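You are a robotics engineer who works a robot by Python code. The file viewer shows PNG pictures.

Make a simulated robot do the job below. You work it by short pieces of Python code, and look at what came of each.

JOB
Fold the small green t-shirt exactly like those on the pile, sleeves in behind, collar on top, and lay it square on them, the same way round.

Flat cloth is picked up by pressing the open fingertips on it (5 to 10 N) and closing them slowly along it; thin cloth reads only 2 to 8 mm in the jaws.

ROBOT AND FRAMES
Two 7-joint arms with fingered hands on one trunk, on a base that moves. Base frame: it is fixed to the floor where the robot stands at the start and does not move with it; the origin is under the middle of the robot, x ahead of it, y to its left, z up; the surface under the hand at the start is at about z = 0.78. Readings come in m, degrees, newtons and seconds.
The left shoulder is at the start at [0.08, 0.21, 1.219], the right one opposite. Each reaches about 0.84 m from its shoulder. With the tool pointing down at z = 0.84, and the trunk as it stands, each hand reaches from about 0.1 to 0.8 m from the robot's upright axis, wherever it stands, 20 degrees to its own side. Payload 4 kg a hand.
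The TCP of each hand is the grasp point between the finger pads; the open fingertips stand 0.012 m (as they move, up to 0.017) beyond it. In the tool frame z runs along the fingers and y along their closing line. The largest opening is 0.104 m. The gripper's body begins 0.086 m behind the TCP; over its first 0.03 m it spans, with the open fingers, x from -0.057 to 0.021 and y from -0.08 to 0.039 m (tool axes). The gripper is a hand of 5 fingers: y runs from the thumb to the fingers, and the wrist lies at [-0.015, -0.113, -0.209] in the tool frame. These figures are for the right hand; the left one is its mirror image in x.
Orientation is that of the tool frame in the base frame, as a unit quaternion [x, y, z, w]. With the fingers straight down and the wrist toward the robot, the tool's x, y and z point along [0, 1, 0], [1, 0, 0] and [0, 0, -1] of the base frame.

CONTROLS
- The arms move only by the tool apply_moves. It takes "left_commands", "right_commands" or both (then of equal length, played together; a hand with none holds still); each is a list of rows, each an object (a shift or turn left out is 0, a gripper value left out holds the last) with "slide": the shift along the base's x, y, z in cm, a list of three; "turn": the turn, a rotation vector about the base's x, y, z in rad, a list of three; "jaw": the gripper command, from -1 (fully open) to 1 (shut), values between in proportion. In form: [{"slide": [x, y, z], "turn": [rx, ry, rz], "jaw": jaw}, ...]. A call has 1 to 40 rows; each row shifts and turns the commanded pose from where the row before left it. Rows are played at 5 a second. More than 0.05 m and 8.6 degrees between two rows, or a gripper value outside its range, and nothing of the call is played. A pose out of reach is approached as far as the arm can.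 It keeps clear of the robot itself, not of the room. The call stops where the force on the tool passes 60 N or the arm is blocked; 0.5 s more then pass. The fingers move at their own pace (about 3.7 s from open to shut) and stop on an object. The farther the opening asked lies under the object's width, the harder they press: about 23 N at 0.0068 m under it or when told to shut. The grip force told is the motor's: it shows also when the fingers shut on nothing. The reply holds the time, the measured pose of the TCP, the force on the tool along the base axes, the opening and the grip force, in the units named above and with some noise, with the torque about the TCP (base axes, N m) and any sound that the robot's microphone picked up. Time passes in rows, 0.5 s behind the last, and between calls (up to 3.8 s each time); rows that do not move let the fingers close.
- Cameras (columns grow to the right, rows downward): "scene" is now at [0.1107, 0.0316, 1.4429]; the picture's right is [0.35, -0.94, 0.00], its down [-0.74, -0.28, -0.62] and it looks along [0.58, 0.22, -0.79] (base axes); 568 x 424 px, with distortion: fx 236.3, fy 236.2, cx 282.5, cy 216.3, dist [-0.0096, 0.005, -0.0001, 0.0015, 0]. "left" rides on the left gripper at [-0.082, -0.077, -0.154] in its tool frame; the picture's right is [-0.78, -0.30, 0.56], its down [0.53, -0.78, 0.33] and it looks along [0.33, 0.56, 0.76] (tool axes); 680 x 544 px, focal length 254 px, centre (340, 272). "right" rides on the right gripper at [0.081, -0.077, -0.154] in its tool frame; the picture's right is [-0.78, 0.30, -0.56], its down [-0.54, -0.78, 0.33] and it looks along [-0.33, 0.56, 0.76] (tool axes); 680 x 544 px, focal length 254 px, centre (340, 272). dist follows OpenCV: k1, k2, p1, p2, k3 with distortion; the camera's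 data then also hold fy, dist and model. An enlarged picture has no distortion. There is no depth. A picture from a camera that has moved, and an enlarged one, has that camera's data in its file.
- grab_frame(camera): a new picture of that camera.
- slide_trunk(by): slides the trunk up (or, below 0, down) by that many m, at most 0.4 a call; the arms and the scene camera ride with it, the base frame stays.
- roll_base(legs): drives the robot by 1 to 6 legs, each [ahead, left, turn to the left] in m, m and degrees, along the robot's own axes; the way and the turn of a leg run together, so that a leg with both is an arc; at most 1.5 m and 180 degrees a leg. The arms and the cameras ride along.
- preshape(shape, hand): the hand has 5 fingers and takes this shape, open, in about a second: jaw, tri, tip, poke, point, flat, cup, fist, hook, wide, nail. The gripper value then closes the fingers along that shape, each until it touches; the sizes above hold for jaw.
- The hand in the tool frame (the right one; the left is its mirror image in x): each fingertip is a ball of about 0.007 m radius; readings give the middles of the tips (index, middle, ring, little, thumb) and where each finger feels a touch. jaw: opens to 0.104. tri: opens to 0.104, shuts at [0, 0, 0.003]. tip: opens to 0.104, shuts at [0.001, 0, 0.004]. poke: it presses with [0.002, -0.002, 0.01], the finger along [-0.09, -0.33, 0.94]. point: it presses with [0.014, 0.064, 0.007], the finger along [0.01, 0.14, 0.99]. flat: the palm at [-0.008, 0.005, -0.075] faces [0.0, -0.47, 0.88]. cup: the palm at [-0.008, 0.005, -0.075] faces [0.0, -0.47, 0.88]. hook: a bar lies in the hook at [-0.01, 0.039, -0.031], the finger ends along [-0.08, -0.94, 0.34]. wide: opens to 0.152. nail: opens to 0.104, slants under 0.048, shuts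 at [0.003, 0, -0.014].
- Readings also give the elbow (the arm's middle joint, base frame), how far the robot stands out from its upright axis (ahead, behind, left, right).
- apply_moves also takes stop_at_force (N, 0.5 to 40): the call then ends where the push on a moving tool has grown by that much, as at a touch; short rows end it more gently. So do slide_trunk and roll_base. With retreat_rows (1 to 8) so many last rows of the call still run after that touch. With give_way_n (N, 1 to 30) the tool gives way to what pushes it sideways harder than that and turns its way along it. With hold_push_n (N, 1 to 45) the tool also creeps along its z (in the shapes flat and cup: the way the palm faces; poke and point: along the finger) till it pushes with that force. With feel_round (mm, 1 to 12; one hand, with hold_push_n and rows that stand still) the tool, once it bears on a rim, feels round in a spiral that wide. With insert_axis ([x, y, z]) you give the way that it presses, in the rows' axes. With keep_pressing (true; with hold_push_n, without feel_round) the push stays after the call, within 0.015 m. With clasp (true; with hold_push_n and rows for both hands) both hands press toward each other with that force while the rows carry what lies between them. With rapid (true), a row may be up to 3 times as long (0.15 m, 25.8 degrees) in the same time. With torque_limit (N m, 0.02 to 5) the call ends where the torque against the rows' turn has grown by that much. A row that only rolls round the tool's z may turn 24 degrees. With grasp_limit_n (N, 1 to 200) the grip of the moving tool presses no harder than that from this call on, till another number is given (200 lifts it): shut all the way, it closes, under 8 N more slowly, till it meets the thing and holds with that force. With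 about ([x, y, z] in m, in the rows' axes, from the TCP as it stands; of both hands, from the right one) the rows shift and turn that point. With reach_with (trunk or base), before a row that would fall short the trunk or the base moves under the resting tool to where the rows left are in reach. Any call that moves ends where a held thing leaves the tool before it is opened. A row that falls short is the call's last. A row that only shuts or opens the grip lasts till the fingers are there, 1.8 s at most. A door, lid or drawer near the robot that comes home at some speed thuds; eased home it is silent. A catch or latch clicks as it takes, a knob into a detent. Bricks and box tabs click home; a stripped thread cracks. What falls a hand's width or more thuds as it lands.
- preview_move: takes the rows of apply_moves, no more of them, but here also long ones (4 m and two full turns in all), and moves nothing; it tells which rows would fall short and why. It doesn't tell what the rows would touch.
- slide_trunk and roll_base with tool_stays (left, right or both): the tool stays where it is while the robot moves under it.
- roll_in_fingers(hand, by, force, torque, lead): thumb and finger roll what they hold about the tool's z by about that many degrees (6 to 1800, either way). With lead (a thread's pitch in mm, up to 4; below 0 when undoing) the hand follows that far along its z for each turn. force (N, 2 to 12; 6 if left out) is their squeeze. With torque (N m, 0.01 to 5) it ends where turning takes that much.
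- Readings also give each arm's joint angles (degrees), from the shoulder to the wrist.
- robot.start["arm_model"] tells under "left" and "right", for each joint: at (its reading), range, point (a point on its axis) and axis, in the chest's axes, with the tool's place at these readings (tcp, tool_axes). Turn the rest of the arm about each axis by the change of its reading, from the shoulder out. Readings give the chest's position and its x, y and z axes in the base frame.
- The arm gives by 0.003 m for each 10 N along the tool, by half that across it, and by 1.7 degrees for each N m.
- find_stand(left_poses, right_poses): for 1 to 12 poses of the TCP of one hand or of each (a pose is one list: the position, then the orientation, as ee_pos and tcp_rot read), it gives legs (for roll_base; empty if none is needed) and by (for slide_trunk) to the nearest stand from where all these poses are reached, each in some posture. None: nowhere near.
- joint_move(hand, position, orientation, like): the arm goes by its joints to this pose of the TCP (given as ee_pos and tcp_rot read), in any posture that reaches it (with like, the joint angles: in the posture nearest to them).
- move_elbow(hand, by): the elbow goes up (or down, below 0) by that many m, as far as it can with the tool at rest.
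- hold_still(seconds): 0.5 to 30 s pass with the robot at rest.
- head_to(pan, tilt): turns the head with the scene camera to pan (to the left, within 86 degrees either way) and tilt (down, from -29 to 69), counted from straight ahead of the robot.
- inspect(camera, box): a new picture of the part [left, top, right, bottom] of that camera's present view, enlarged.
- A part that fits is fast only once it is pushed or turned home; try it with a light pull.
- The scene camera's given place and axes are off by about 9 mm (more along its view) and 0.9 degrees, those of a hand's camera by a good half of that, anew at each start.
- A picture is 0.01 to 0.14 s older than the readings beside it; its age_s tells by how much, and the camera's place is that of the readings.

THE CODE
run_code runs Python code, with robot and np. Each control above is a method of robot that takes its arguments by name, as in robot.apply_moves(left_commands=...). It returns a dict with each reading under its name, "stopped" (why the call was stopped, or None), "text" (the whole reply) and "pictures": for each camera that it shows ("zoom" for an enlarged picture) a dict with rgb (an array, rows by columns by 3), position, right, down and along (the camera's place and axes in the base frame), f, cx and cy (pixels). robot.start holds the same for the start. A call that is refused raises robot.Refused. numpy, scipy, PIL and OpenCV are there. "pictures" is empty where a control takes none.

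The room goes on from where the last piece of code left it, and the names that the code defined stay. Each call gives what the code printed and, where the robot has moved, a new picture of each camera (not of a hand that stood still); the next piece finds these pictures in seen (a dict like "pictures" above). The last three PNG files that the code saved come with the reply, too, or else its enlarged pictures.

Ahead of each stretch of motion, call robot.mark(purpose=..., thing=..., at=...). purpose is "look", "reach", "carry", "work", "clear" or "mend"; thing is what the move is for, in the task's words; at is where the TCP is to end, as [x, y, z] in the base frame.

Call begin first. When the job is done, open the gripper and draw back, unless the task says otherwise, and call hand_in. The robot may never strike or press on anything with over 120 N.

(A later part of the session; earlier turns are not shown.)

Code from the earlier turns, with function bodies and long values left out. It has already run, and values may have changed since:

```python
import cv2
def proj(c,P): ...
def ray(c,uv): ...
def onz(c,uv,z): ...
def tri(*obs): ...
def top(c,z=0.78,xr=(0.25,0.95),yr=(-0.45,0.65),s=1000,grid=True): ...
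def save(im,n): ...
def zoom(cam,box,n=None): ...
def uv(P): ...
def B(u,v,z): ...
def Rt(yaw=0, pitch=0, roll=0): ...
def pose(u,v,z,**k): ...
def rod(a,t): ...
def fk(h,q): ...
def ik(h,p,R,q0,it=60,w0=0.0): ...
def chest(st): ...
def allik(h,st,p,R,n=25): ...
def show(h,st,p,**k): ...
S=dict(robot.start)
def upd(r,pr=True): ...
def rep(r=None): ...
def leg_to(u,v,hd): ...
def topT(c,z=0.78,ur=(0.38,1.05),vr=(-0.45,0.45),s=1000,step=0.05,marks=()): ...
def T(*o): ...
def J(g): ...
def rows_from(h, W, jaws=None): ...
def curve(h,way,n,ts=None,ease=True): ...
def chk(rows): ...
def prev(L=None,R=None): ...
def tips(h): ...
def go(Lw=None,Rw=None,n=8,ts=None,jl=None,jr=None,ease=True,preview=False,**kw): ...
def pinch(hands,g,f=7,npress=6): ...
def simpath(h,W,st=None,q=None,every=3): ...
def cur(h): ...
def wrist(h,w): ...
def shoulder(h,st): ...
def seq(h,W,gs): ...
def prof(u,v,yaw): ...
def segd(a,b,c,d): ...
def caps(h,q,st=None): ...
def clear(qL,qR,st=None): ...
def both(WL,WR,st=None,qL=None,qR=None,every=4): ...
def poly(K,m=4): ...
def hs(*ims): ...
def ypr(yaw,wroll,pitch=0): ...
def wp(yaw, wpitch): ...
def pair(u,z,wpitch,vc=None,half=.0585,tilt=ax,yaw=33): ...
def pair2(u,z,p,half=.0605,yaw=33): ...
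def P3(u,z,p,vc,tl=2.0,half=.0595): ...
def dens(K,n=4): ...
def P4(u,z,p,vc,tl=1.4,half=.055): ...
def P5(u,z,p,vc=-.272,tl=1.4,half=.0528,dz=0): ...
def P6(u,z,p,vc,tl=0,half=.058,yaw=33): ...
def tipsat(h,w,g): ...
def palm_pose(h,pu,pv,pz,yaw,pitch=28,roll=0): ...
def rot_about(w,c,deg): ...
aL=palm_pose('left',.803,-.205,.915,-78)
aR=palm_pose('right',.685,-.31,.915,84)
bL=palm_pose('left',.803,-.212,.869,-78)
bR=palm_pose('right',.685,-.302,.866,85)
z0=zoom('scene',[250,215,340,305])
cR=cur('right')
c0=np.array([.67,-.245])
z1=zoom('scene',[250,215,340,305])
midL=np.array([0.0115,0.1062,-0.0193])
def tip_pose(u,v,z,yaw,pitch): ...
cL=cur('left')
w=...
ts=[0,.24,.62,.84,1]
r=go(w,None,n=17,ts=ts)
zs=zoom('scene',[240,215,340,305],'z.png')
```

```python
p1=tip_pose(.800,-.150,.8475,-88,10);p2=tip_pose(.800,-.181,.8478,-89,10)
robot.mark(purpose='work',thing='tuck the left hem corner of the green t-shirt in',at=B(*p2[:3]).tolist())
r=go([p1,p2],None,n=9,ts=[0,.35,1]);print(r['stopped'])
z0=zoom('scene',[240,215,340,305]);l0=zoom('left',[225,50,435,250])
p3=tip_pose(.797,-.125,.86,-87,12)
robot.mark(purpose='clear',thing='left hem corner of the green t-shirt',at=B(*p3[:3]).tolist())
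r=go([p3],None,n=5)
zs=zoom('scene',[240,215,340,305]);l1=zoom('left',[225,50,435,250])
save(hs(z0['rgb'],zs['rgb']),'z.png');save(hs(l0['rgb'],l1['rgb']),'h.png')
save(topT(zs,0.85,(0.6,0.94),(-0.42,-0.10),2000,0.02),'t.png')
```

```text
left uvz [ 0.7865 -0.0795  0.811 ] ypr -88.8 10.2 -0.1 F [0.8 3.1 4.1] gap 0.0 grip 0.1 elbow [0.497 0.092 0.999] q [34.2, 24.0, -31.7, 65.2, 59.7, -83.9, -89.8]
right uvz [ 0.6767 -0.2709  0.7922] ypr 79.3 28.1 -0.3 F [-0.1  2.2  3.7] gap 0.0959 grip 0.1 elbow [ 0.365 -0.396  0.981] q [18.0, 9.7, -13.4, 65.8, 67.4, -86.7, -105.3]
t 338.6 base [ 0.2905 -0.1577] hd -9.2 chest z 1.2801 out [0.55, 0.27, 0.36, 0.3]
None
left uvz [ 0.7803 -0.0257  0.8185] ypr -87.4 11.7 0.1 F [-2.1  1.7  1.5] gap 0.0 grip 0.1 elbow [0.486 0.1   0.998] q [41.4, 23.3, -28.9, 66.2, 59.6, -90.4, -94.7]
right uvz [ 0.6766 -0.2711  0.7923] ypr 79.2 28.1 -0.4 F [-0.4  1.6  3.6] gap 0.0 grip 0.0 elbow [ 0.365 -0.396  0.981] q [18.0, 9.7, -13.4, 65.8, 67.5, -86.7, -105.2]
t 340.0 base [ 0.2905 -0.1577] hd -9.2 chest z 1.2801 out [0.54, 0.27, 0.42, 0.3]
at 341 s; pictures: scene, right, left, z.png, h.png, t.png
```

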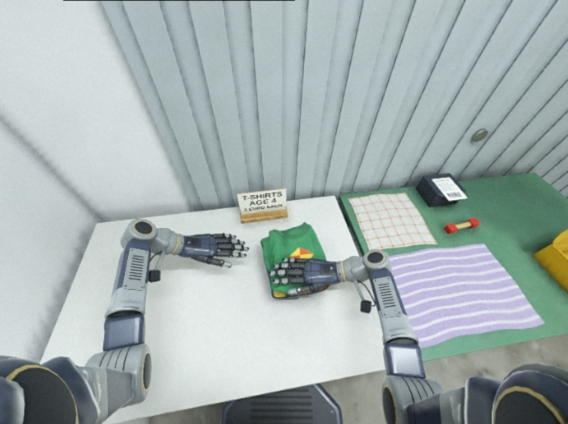

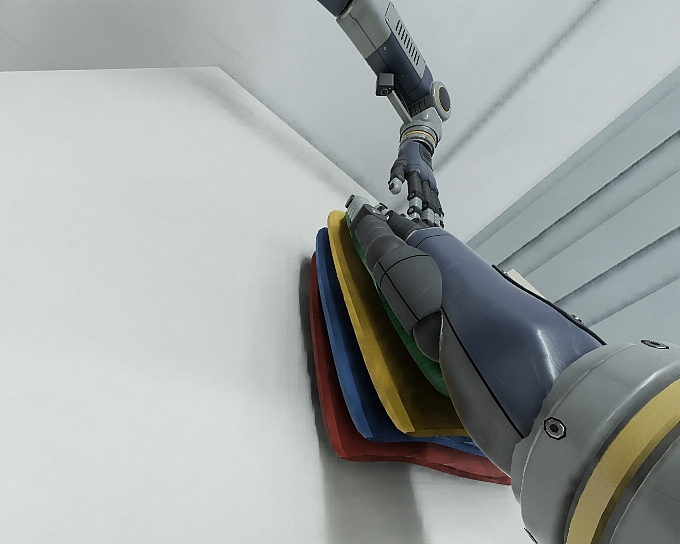

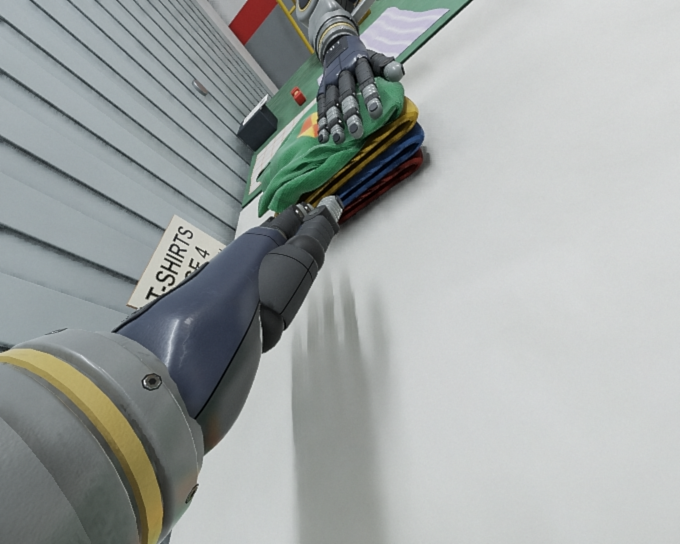

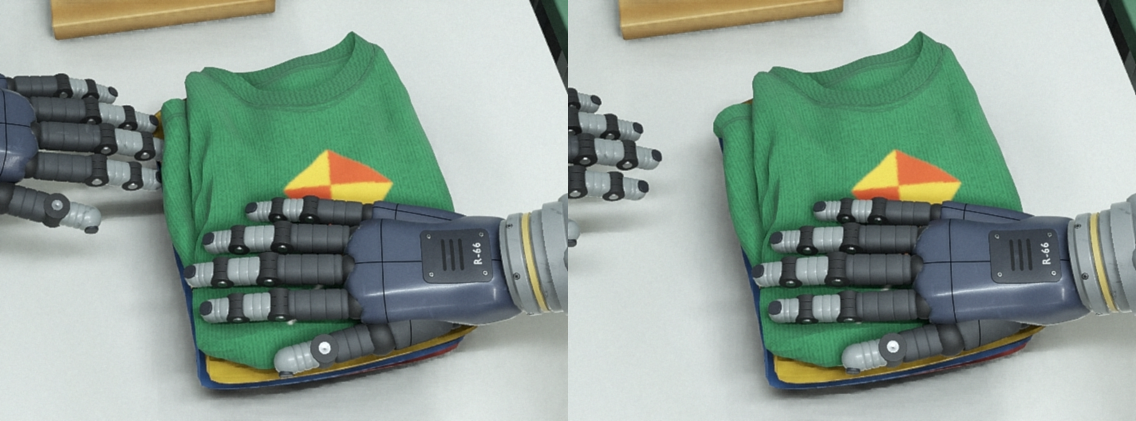

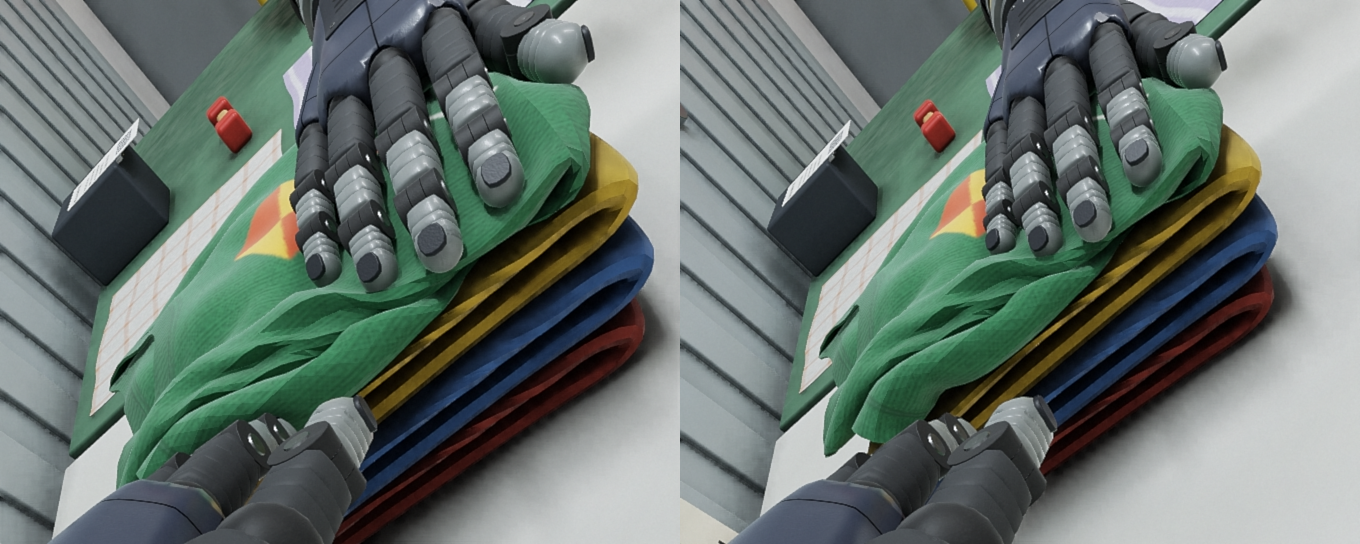

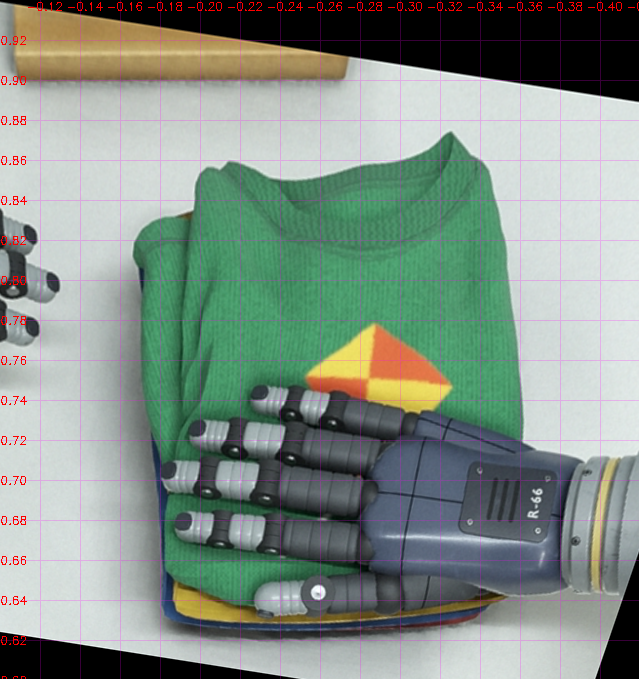

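```python
cL=cur('left');cR=cur('right')
eL=[.70,-.02,.93,-55,22,0];eR=[.64,-.45,.93,50,24,0]
wL=[cL+np.array([-.005,.01,.04,3,2,0]),eL];wR=[cR+np.array([0,0,.055,0,0,0]),eR]
ts=[0,.38,1]
both(curve('left',wL,13,ts),curve('right',wR,13,ts),every=7)
print(go(wL,wR,n=13,ts=ts,preview=True))
robot.mark(purpose='clear',thing='green t-shirt on the pile',at=B(*eR[:3]).tolist())
r=go(wL,wR,n=13,ts=ts);print(r['stopped'])
L_=robot.grab_frame(camera='left')['pictures']['left'];R_=robot.grab_frame(camera='right')['pictures']['right']
zs=zoom('scene',[250,215,340,305],'z.png')
save(topT(zs,0.85,(0.6,0.94),(-0.42,-0.12),2000,0.02),'t.png')
def outline(zs,z=0.852):
    im=topT(zs,z,(0.6,0.92),(-0.40,-0.12),2000,5)
    f=im.astype(int);m=((f[...,1]>f[...,0]+25)&(f[...,1]>f[...,2]+12)).astype(np.uint8)
    n,lab,stt,_=cv2.connectedComponentsWithStats(m);k=1+np.argmax(stt[1:,4]);m=(lab==k).astype(np.uint8)
    cs,_=cv2.findContours(m,cv2.RETR_EXTERNAL,cv2.CHAIN_APPROX_NONE);c=max(cs,key=cv2.contourArea)
    (x,y),(w,h),an=cv2.minAreaRect(c);M=cv2.moments(c)
    print('rect centre',0.92-y/2000,-0.12-x/2000,'size',w/2000,h/2000,'ang',an,'area',M['m00']/4e6,'centroid',0.92-M['m01']/M['m00']/2000,-0.12-M['m10']/M['m00']/2000,'pca',np.degrees(0.5*np.arctan2(2*M['mu11'],M['mu02']-M['mu20'])))
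outline(zs)
```

```text
6 L [  0.77  -0.02   0.88 -80.14  15.29   0.05] [ 46.  19. -26.  80.  61. -96. -85.] [0.46 0.09 0.99] 0.000 
   R [ 0.67 -0.29  0.87 76.28 27.71 -0.4 ] [ 21.   7. -12.  83.  66. -94. -91.] [ 0.35 -0.39  0.98] 0.000 (np.float64(0.214), 'fing', 'fing', 'wall', np.float64(0.259))
12 L [  0.7   -0.02   0.93 -55.    22.    -0.  ] [ 56.  -8. -18. 112.  56. -93. -75.] [ 0.36 -0.    0.99] 0.000 
   R [ 0.64 -0.45  0.93 50.   24.   -0.  ] [  38.    6.    3.   99.   63. -106.  -82.] [ 0.35 -0.39  0.98] 0.000 (np.float64(0.242), 'elbow', 'elbow', 'wall', np.float64(0.27))
L (np.float64(1.7), np.float64(5.2))
R (np.float64(3.55), np.float64(5.4))
every row is in reach
None
left uvz [ 0.7006 -0.0202  0.9309] ypr -54.9 22.4 -0.1 F [1.9 1.6 1.3] gap 0.0 grip 0.1 elbow [ 0.359 -0.002  0.986] q [54.8, -7.9, -16.6, 112.4, 56.9, -93.2, -74.7]
right uvz [ 0.6396 -0.4507  0.9276] ypr 49.8 23.9 0.5 F [ 0.5  3.1 -1.7] gap 0.0959 grip 0.2 elbow [ 0.348 -0.384  0.98 ] q [36.9, 5.8, 4.5, 98.6, 63.0, -106.1, -81.8]
t 344.1 base [ 0.2905 -0.1577] hd -9.2 chest z 1.28 out [0.47, 0.27, 0.4, 0.46]
None
rect centre 0.7512111053466797 -0.2654485778808594 size 0.22559747314453124 0.1883898162841797 ang 82.64761352539062 area 0.037730375 centroid 0.7488433435041838 -0.266948154062432 pca -0.919825375115877
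at 344 s; pictures: scene, right, left, z.png, t.png
```

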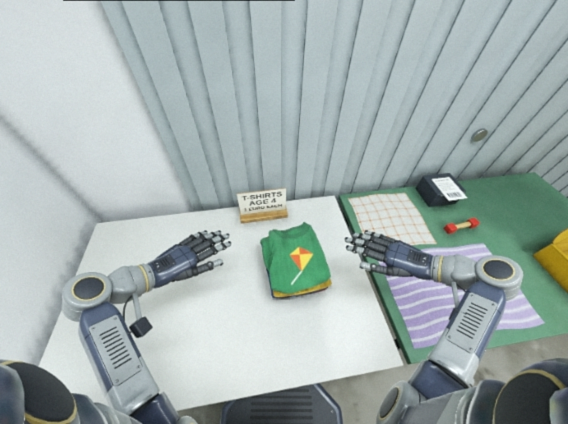

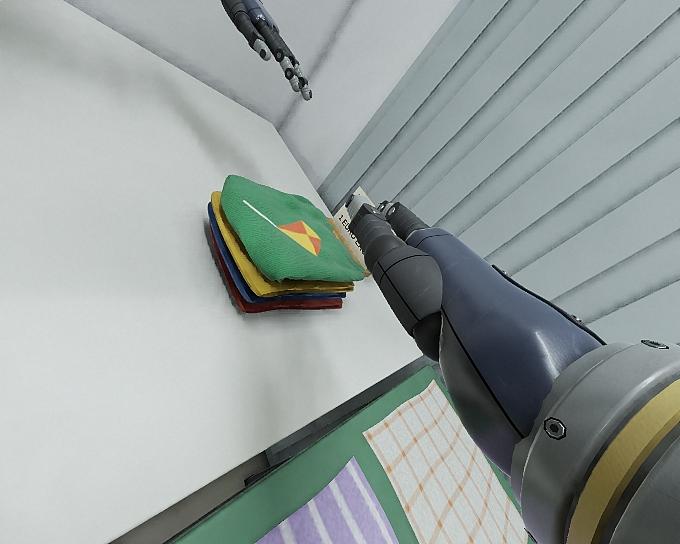

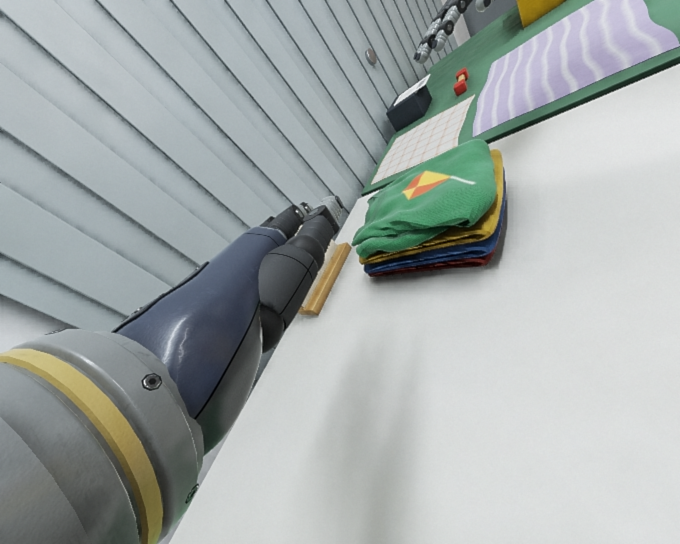

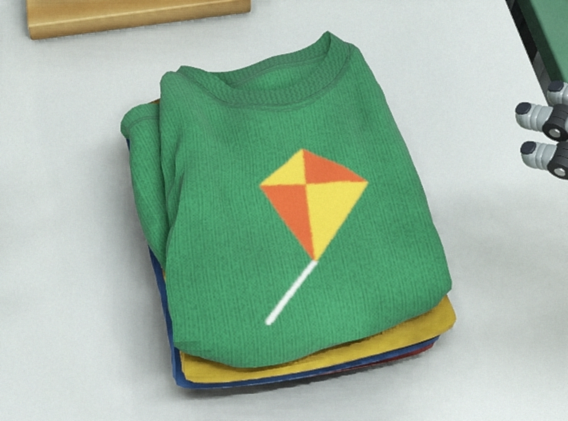

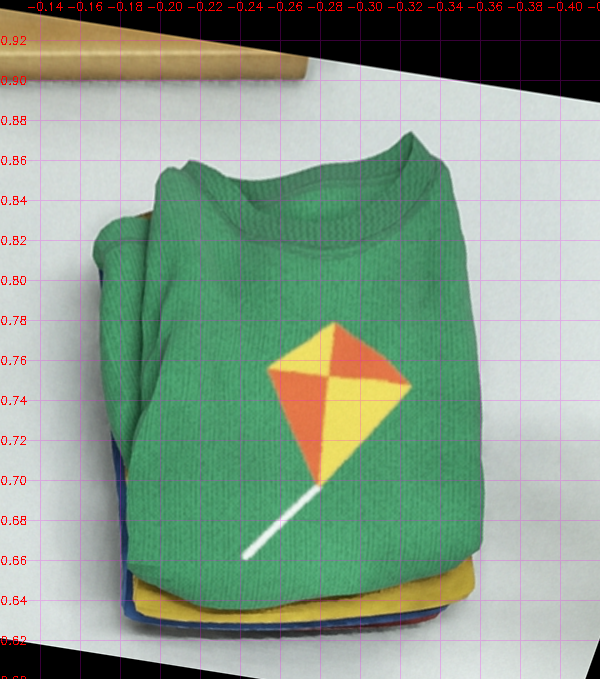

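```python
zl=zoom('left',[340,125,520,290],'l.png');zr=zoom('right',[195,165,380,325],'r.png')
print('kite bot',T((zl,(proj(zl,B(.695,-.277,.866))[0],proj(zl,B(.695,-.277,.866))[1])),(zs,(315,261))))
print({k:S[k] for k in S if 'shape' in k or 'gap' in k})
```

```text
kite bot (array([ 0.6924, -0.2765,  0.8657]), array([0.0024, 0.0024]))
{'left_finger_gap': 0.0, 'left_shape': 'flat', 'right_finger_gap': 0.0959, 'right_shape': 'flat'}
at 344 s; pictures: l.png, r.png
```

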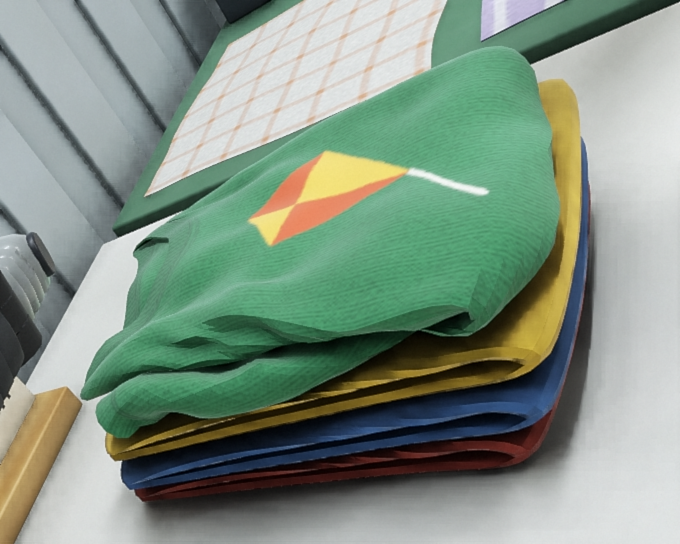

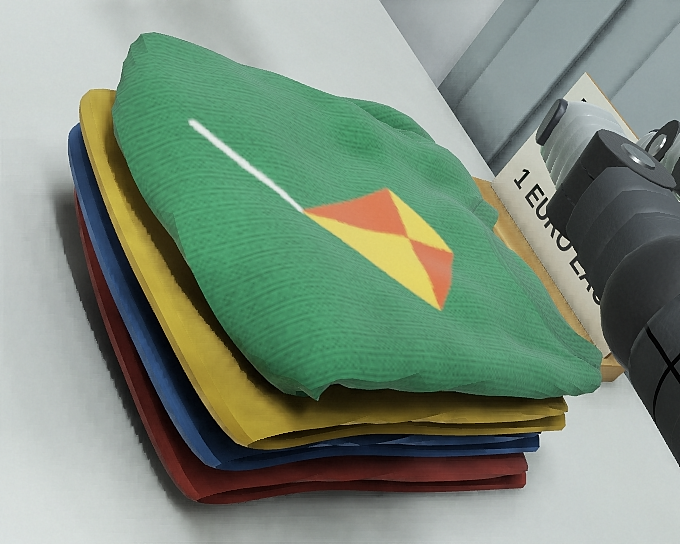

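```python
print('string end',T((zl,(487,192)),(zr,(191,122)),(zs,(268,323))))
print('kite bot',T((zl,(408,171)),(zr,(304,211)),(zs,(315,261))))
print('kite left',T((zl,(271,246)),(zr,(387,188)),(zs,(259,186))))
print('kite top',T((zl,(248,220)),(zr,(453,255)),(zs,(303,150))))
robot.mark(purpose='clear',thing='green t-shirt on the pile',at=list(map(float,S['right_ee_pos'])))
upd(robot.preshape(shape='jaw',hand='left'));upd(robot.preshape(shape='jaw',hand='right'))
print(tips('left').round(3),tips('right').round(3))
zs=zoom('scene',[250,215,340,305],'z.png');outline(zs)
for n,p in dict(ynearL=(188,382),ynearR=(455,324)).items(): print(n,uv(onz(zs,p,0.828)).round(3))
```

```text
string end (array([ 0.6592, -0.2408,  0.8641]), array([0.0013, 0.0037, 0.0032]))
kite bot (array([ 0.6949, -0.2772,  0.8623]), array([0.0016, 0.0039, 0.0033]))
kite left (array([ 0.7495, -0.2522,  0.8656]), array([0.0015, 0.0036, 0.0024]))
kite top (array([ 0.7735, -0.2861,  0.8625]), array([0.0014, 0.0035, 0.0026]))
left uvz [ 0.7001 -0.0206  0.9307] ypr -55.1 22.3 -0.1 F [1.6 2.1 0.9] gap 0.0959 grip 0.0 elbow [ 0.359 -0.002  0.986] q [54.8, -8.0, -16.7, 112.4, 56.8, -93.3, -74.7]
right uvz [ 0.6398 -0.4501  0.9275] ypr 49.9 23.9 0.5 F [ 0.1  2.4 -1.7] gap 0.0959 grip 0.0 elbow [ 0.348 -0.384  0.98 ] q [36.9, 5.8, 4.4, 98.6, 62.9, -106.1, -81.8]
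t 345.0 base [ 0.2905 -0.1577] hd -9.2 chest z 1.28 out [0.47, 0.27, 0.4, 0.46]
left uvz [ 0.7001 -0.0206  0.9307] ypr -55.1 22.3 -0.1 F [1.6 1.9 1.1] gap 0.1022 grip 0.1 elbow [ 0.359 -0.002  0.986] q [54.8, -8.0, -16.7, 112.4, 56.8, -93.3, -74.7]
right uvz [ 0.6398 -0.4502  0.9274] ypr 49.9 23.9 0.5 F [ 0.2  2.3 -1.9] gap 0.0971 grip 0.1 elbow [ 0.348 -0.384  0.98 ] q [36.9, 5.8, 4.4, 98.6, 62.9, -106.1, -81.9]
t 346.1 base [ 0.2905 -0.1577] hd -9.2 chest z 1.28 out [0.46, 0.27, 0.4, 0.46]
[[ 0.727 -0.069  0.951]
 [ 0.742 -0.061  0.949]
 [ 0.754 -0.05   0.951]
 [ 0.762 -0.033  0.97 ]
 [ 0.669  0.024  0.906]] [[ 0.672 -0.403  0.952]
 [ 0.684 -0.414  0.949]
 [ 0.699 -0.422  0.955]
 [ 0.702 -0.444  0.968]
 [ 0.602 -0.482  0.903]]
rect centre 0.7510688018798828 -0.26571560668945315 size 0.22550202941894532 0.1885181884765625 ang 82.42256927490234 area 0.03775275 centroid 0.7487428553769815 -0.2671096691631736 pca -0.9927839345751186
ynearL [ 0.641 -0.189  0.828]
ynearR [ 0.651 -0.361  0.828]
at 347 s; pictures: scene, right, left, z.png
```

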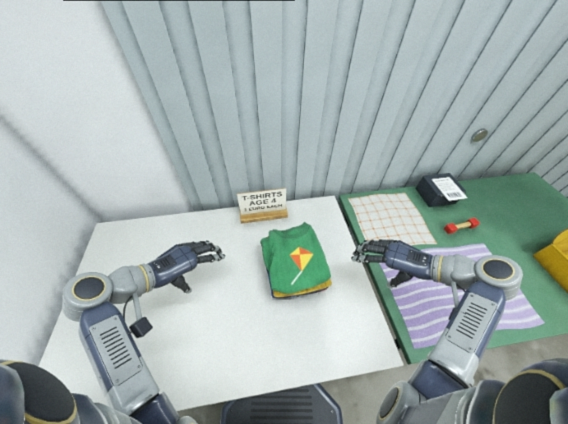

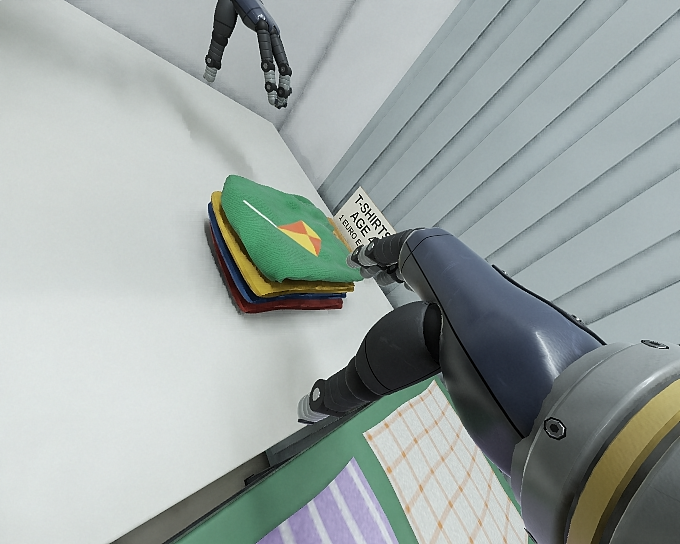

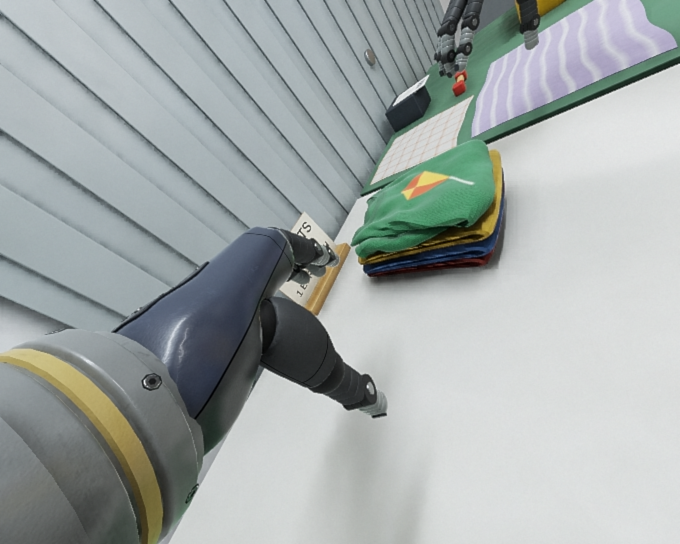

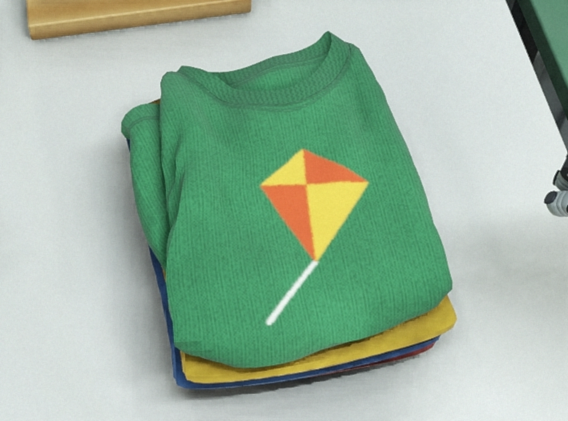

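```python
robot.mark(purpose='clear',thing='green t-shirt on the pile',at=B(.49,-.425,.93).tolist())
r=upd(robot.roll_base(legs=[[-0.15,0,0]]));print(r['stopped'])
zs=zoom('scene',[240,175,340,270],'z.png');outline(zs)
```

```text
left uvz [0.5512 0.0033 0.9307] ypr -55.0 22.3 -0.1 F [-0.1  1.1  2.1] gap 0.1022 grip 0.1 elbow [0.21  0.021 0.986] q [54.8, -8.0, -16.7, 112.4, 56.8, -93.2, -74.7]
right uvz [ 0.4917 -0.4266  0.9269] ypr 49.9 23.9 0.5 F [-0.5  2.7 -1. ] gap 0.1018 grip 0.0 elbow [ 0.199 -0.361  0.98 ] q [36.9, 5.8, 4.4, 98.4, 62.9, -106.0, -81.9]
t 348.6 base [ 0.1444 -0.1353] hd -8.9 chest z 1.28 out [0.46, 0.27, 0.4, 0.46]
None
rect centre 0.7511349182128907 -0.2659404602050781 size 0.22520977783203125 0.18838055419921876 ang 82.38806915283203 area 0.03767575 centroid 0.7493995789732122 -0.2672573533152403 pca 0.10616231774984118
at 349 s; pictures: scene, right, left, z.png
```

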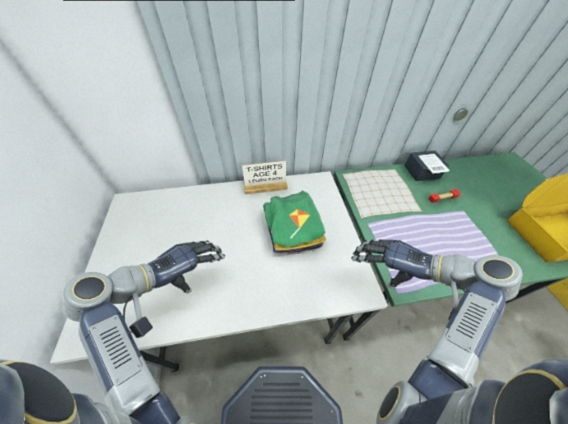

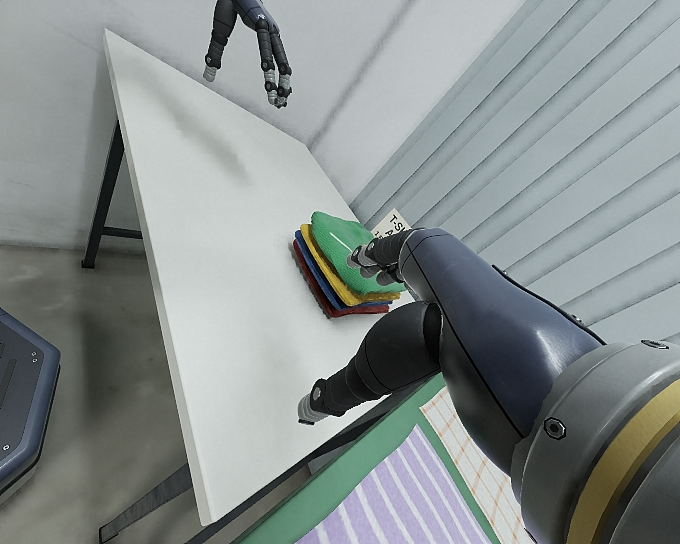

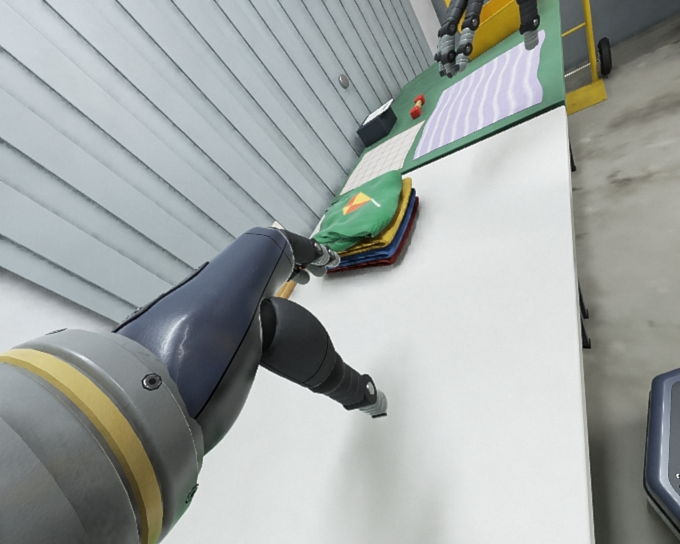

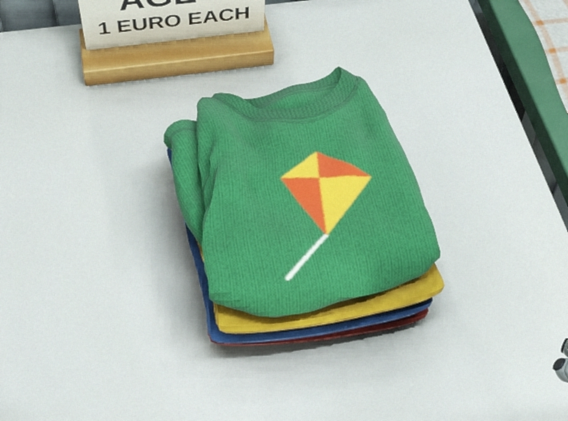

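Request:
hand_in()

```text
Handed in.
```

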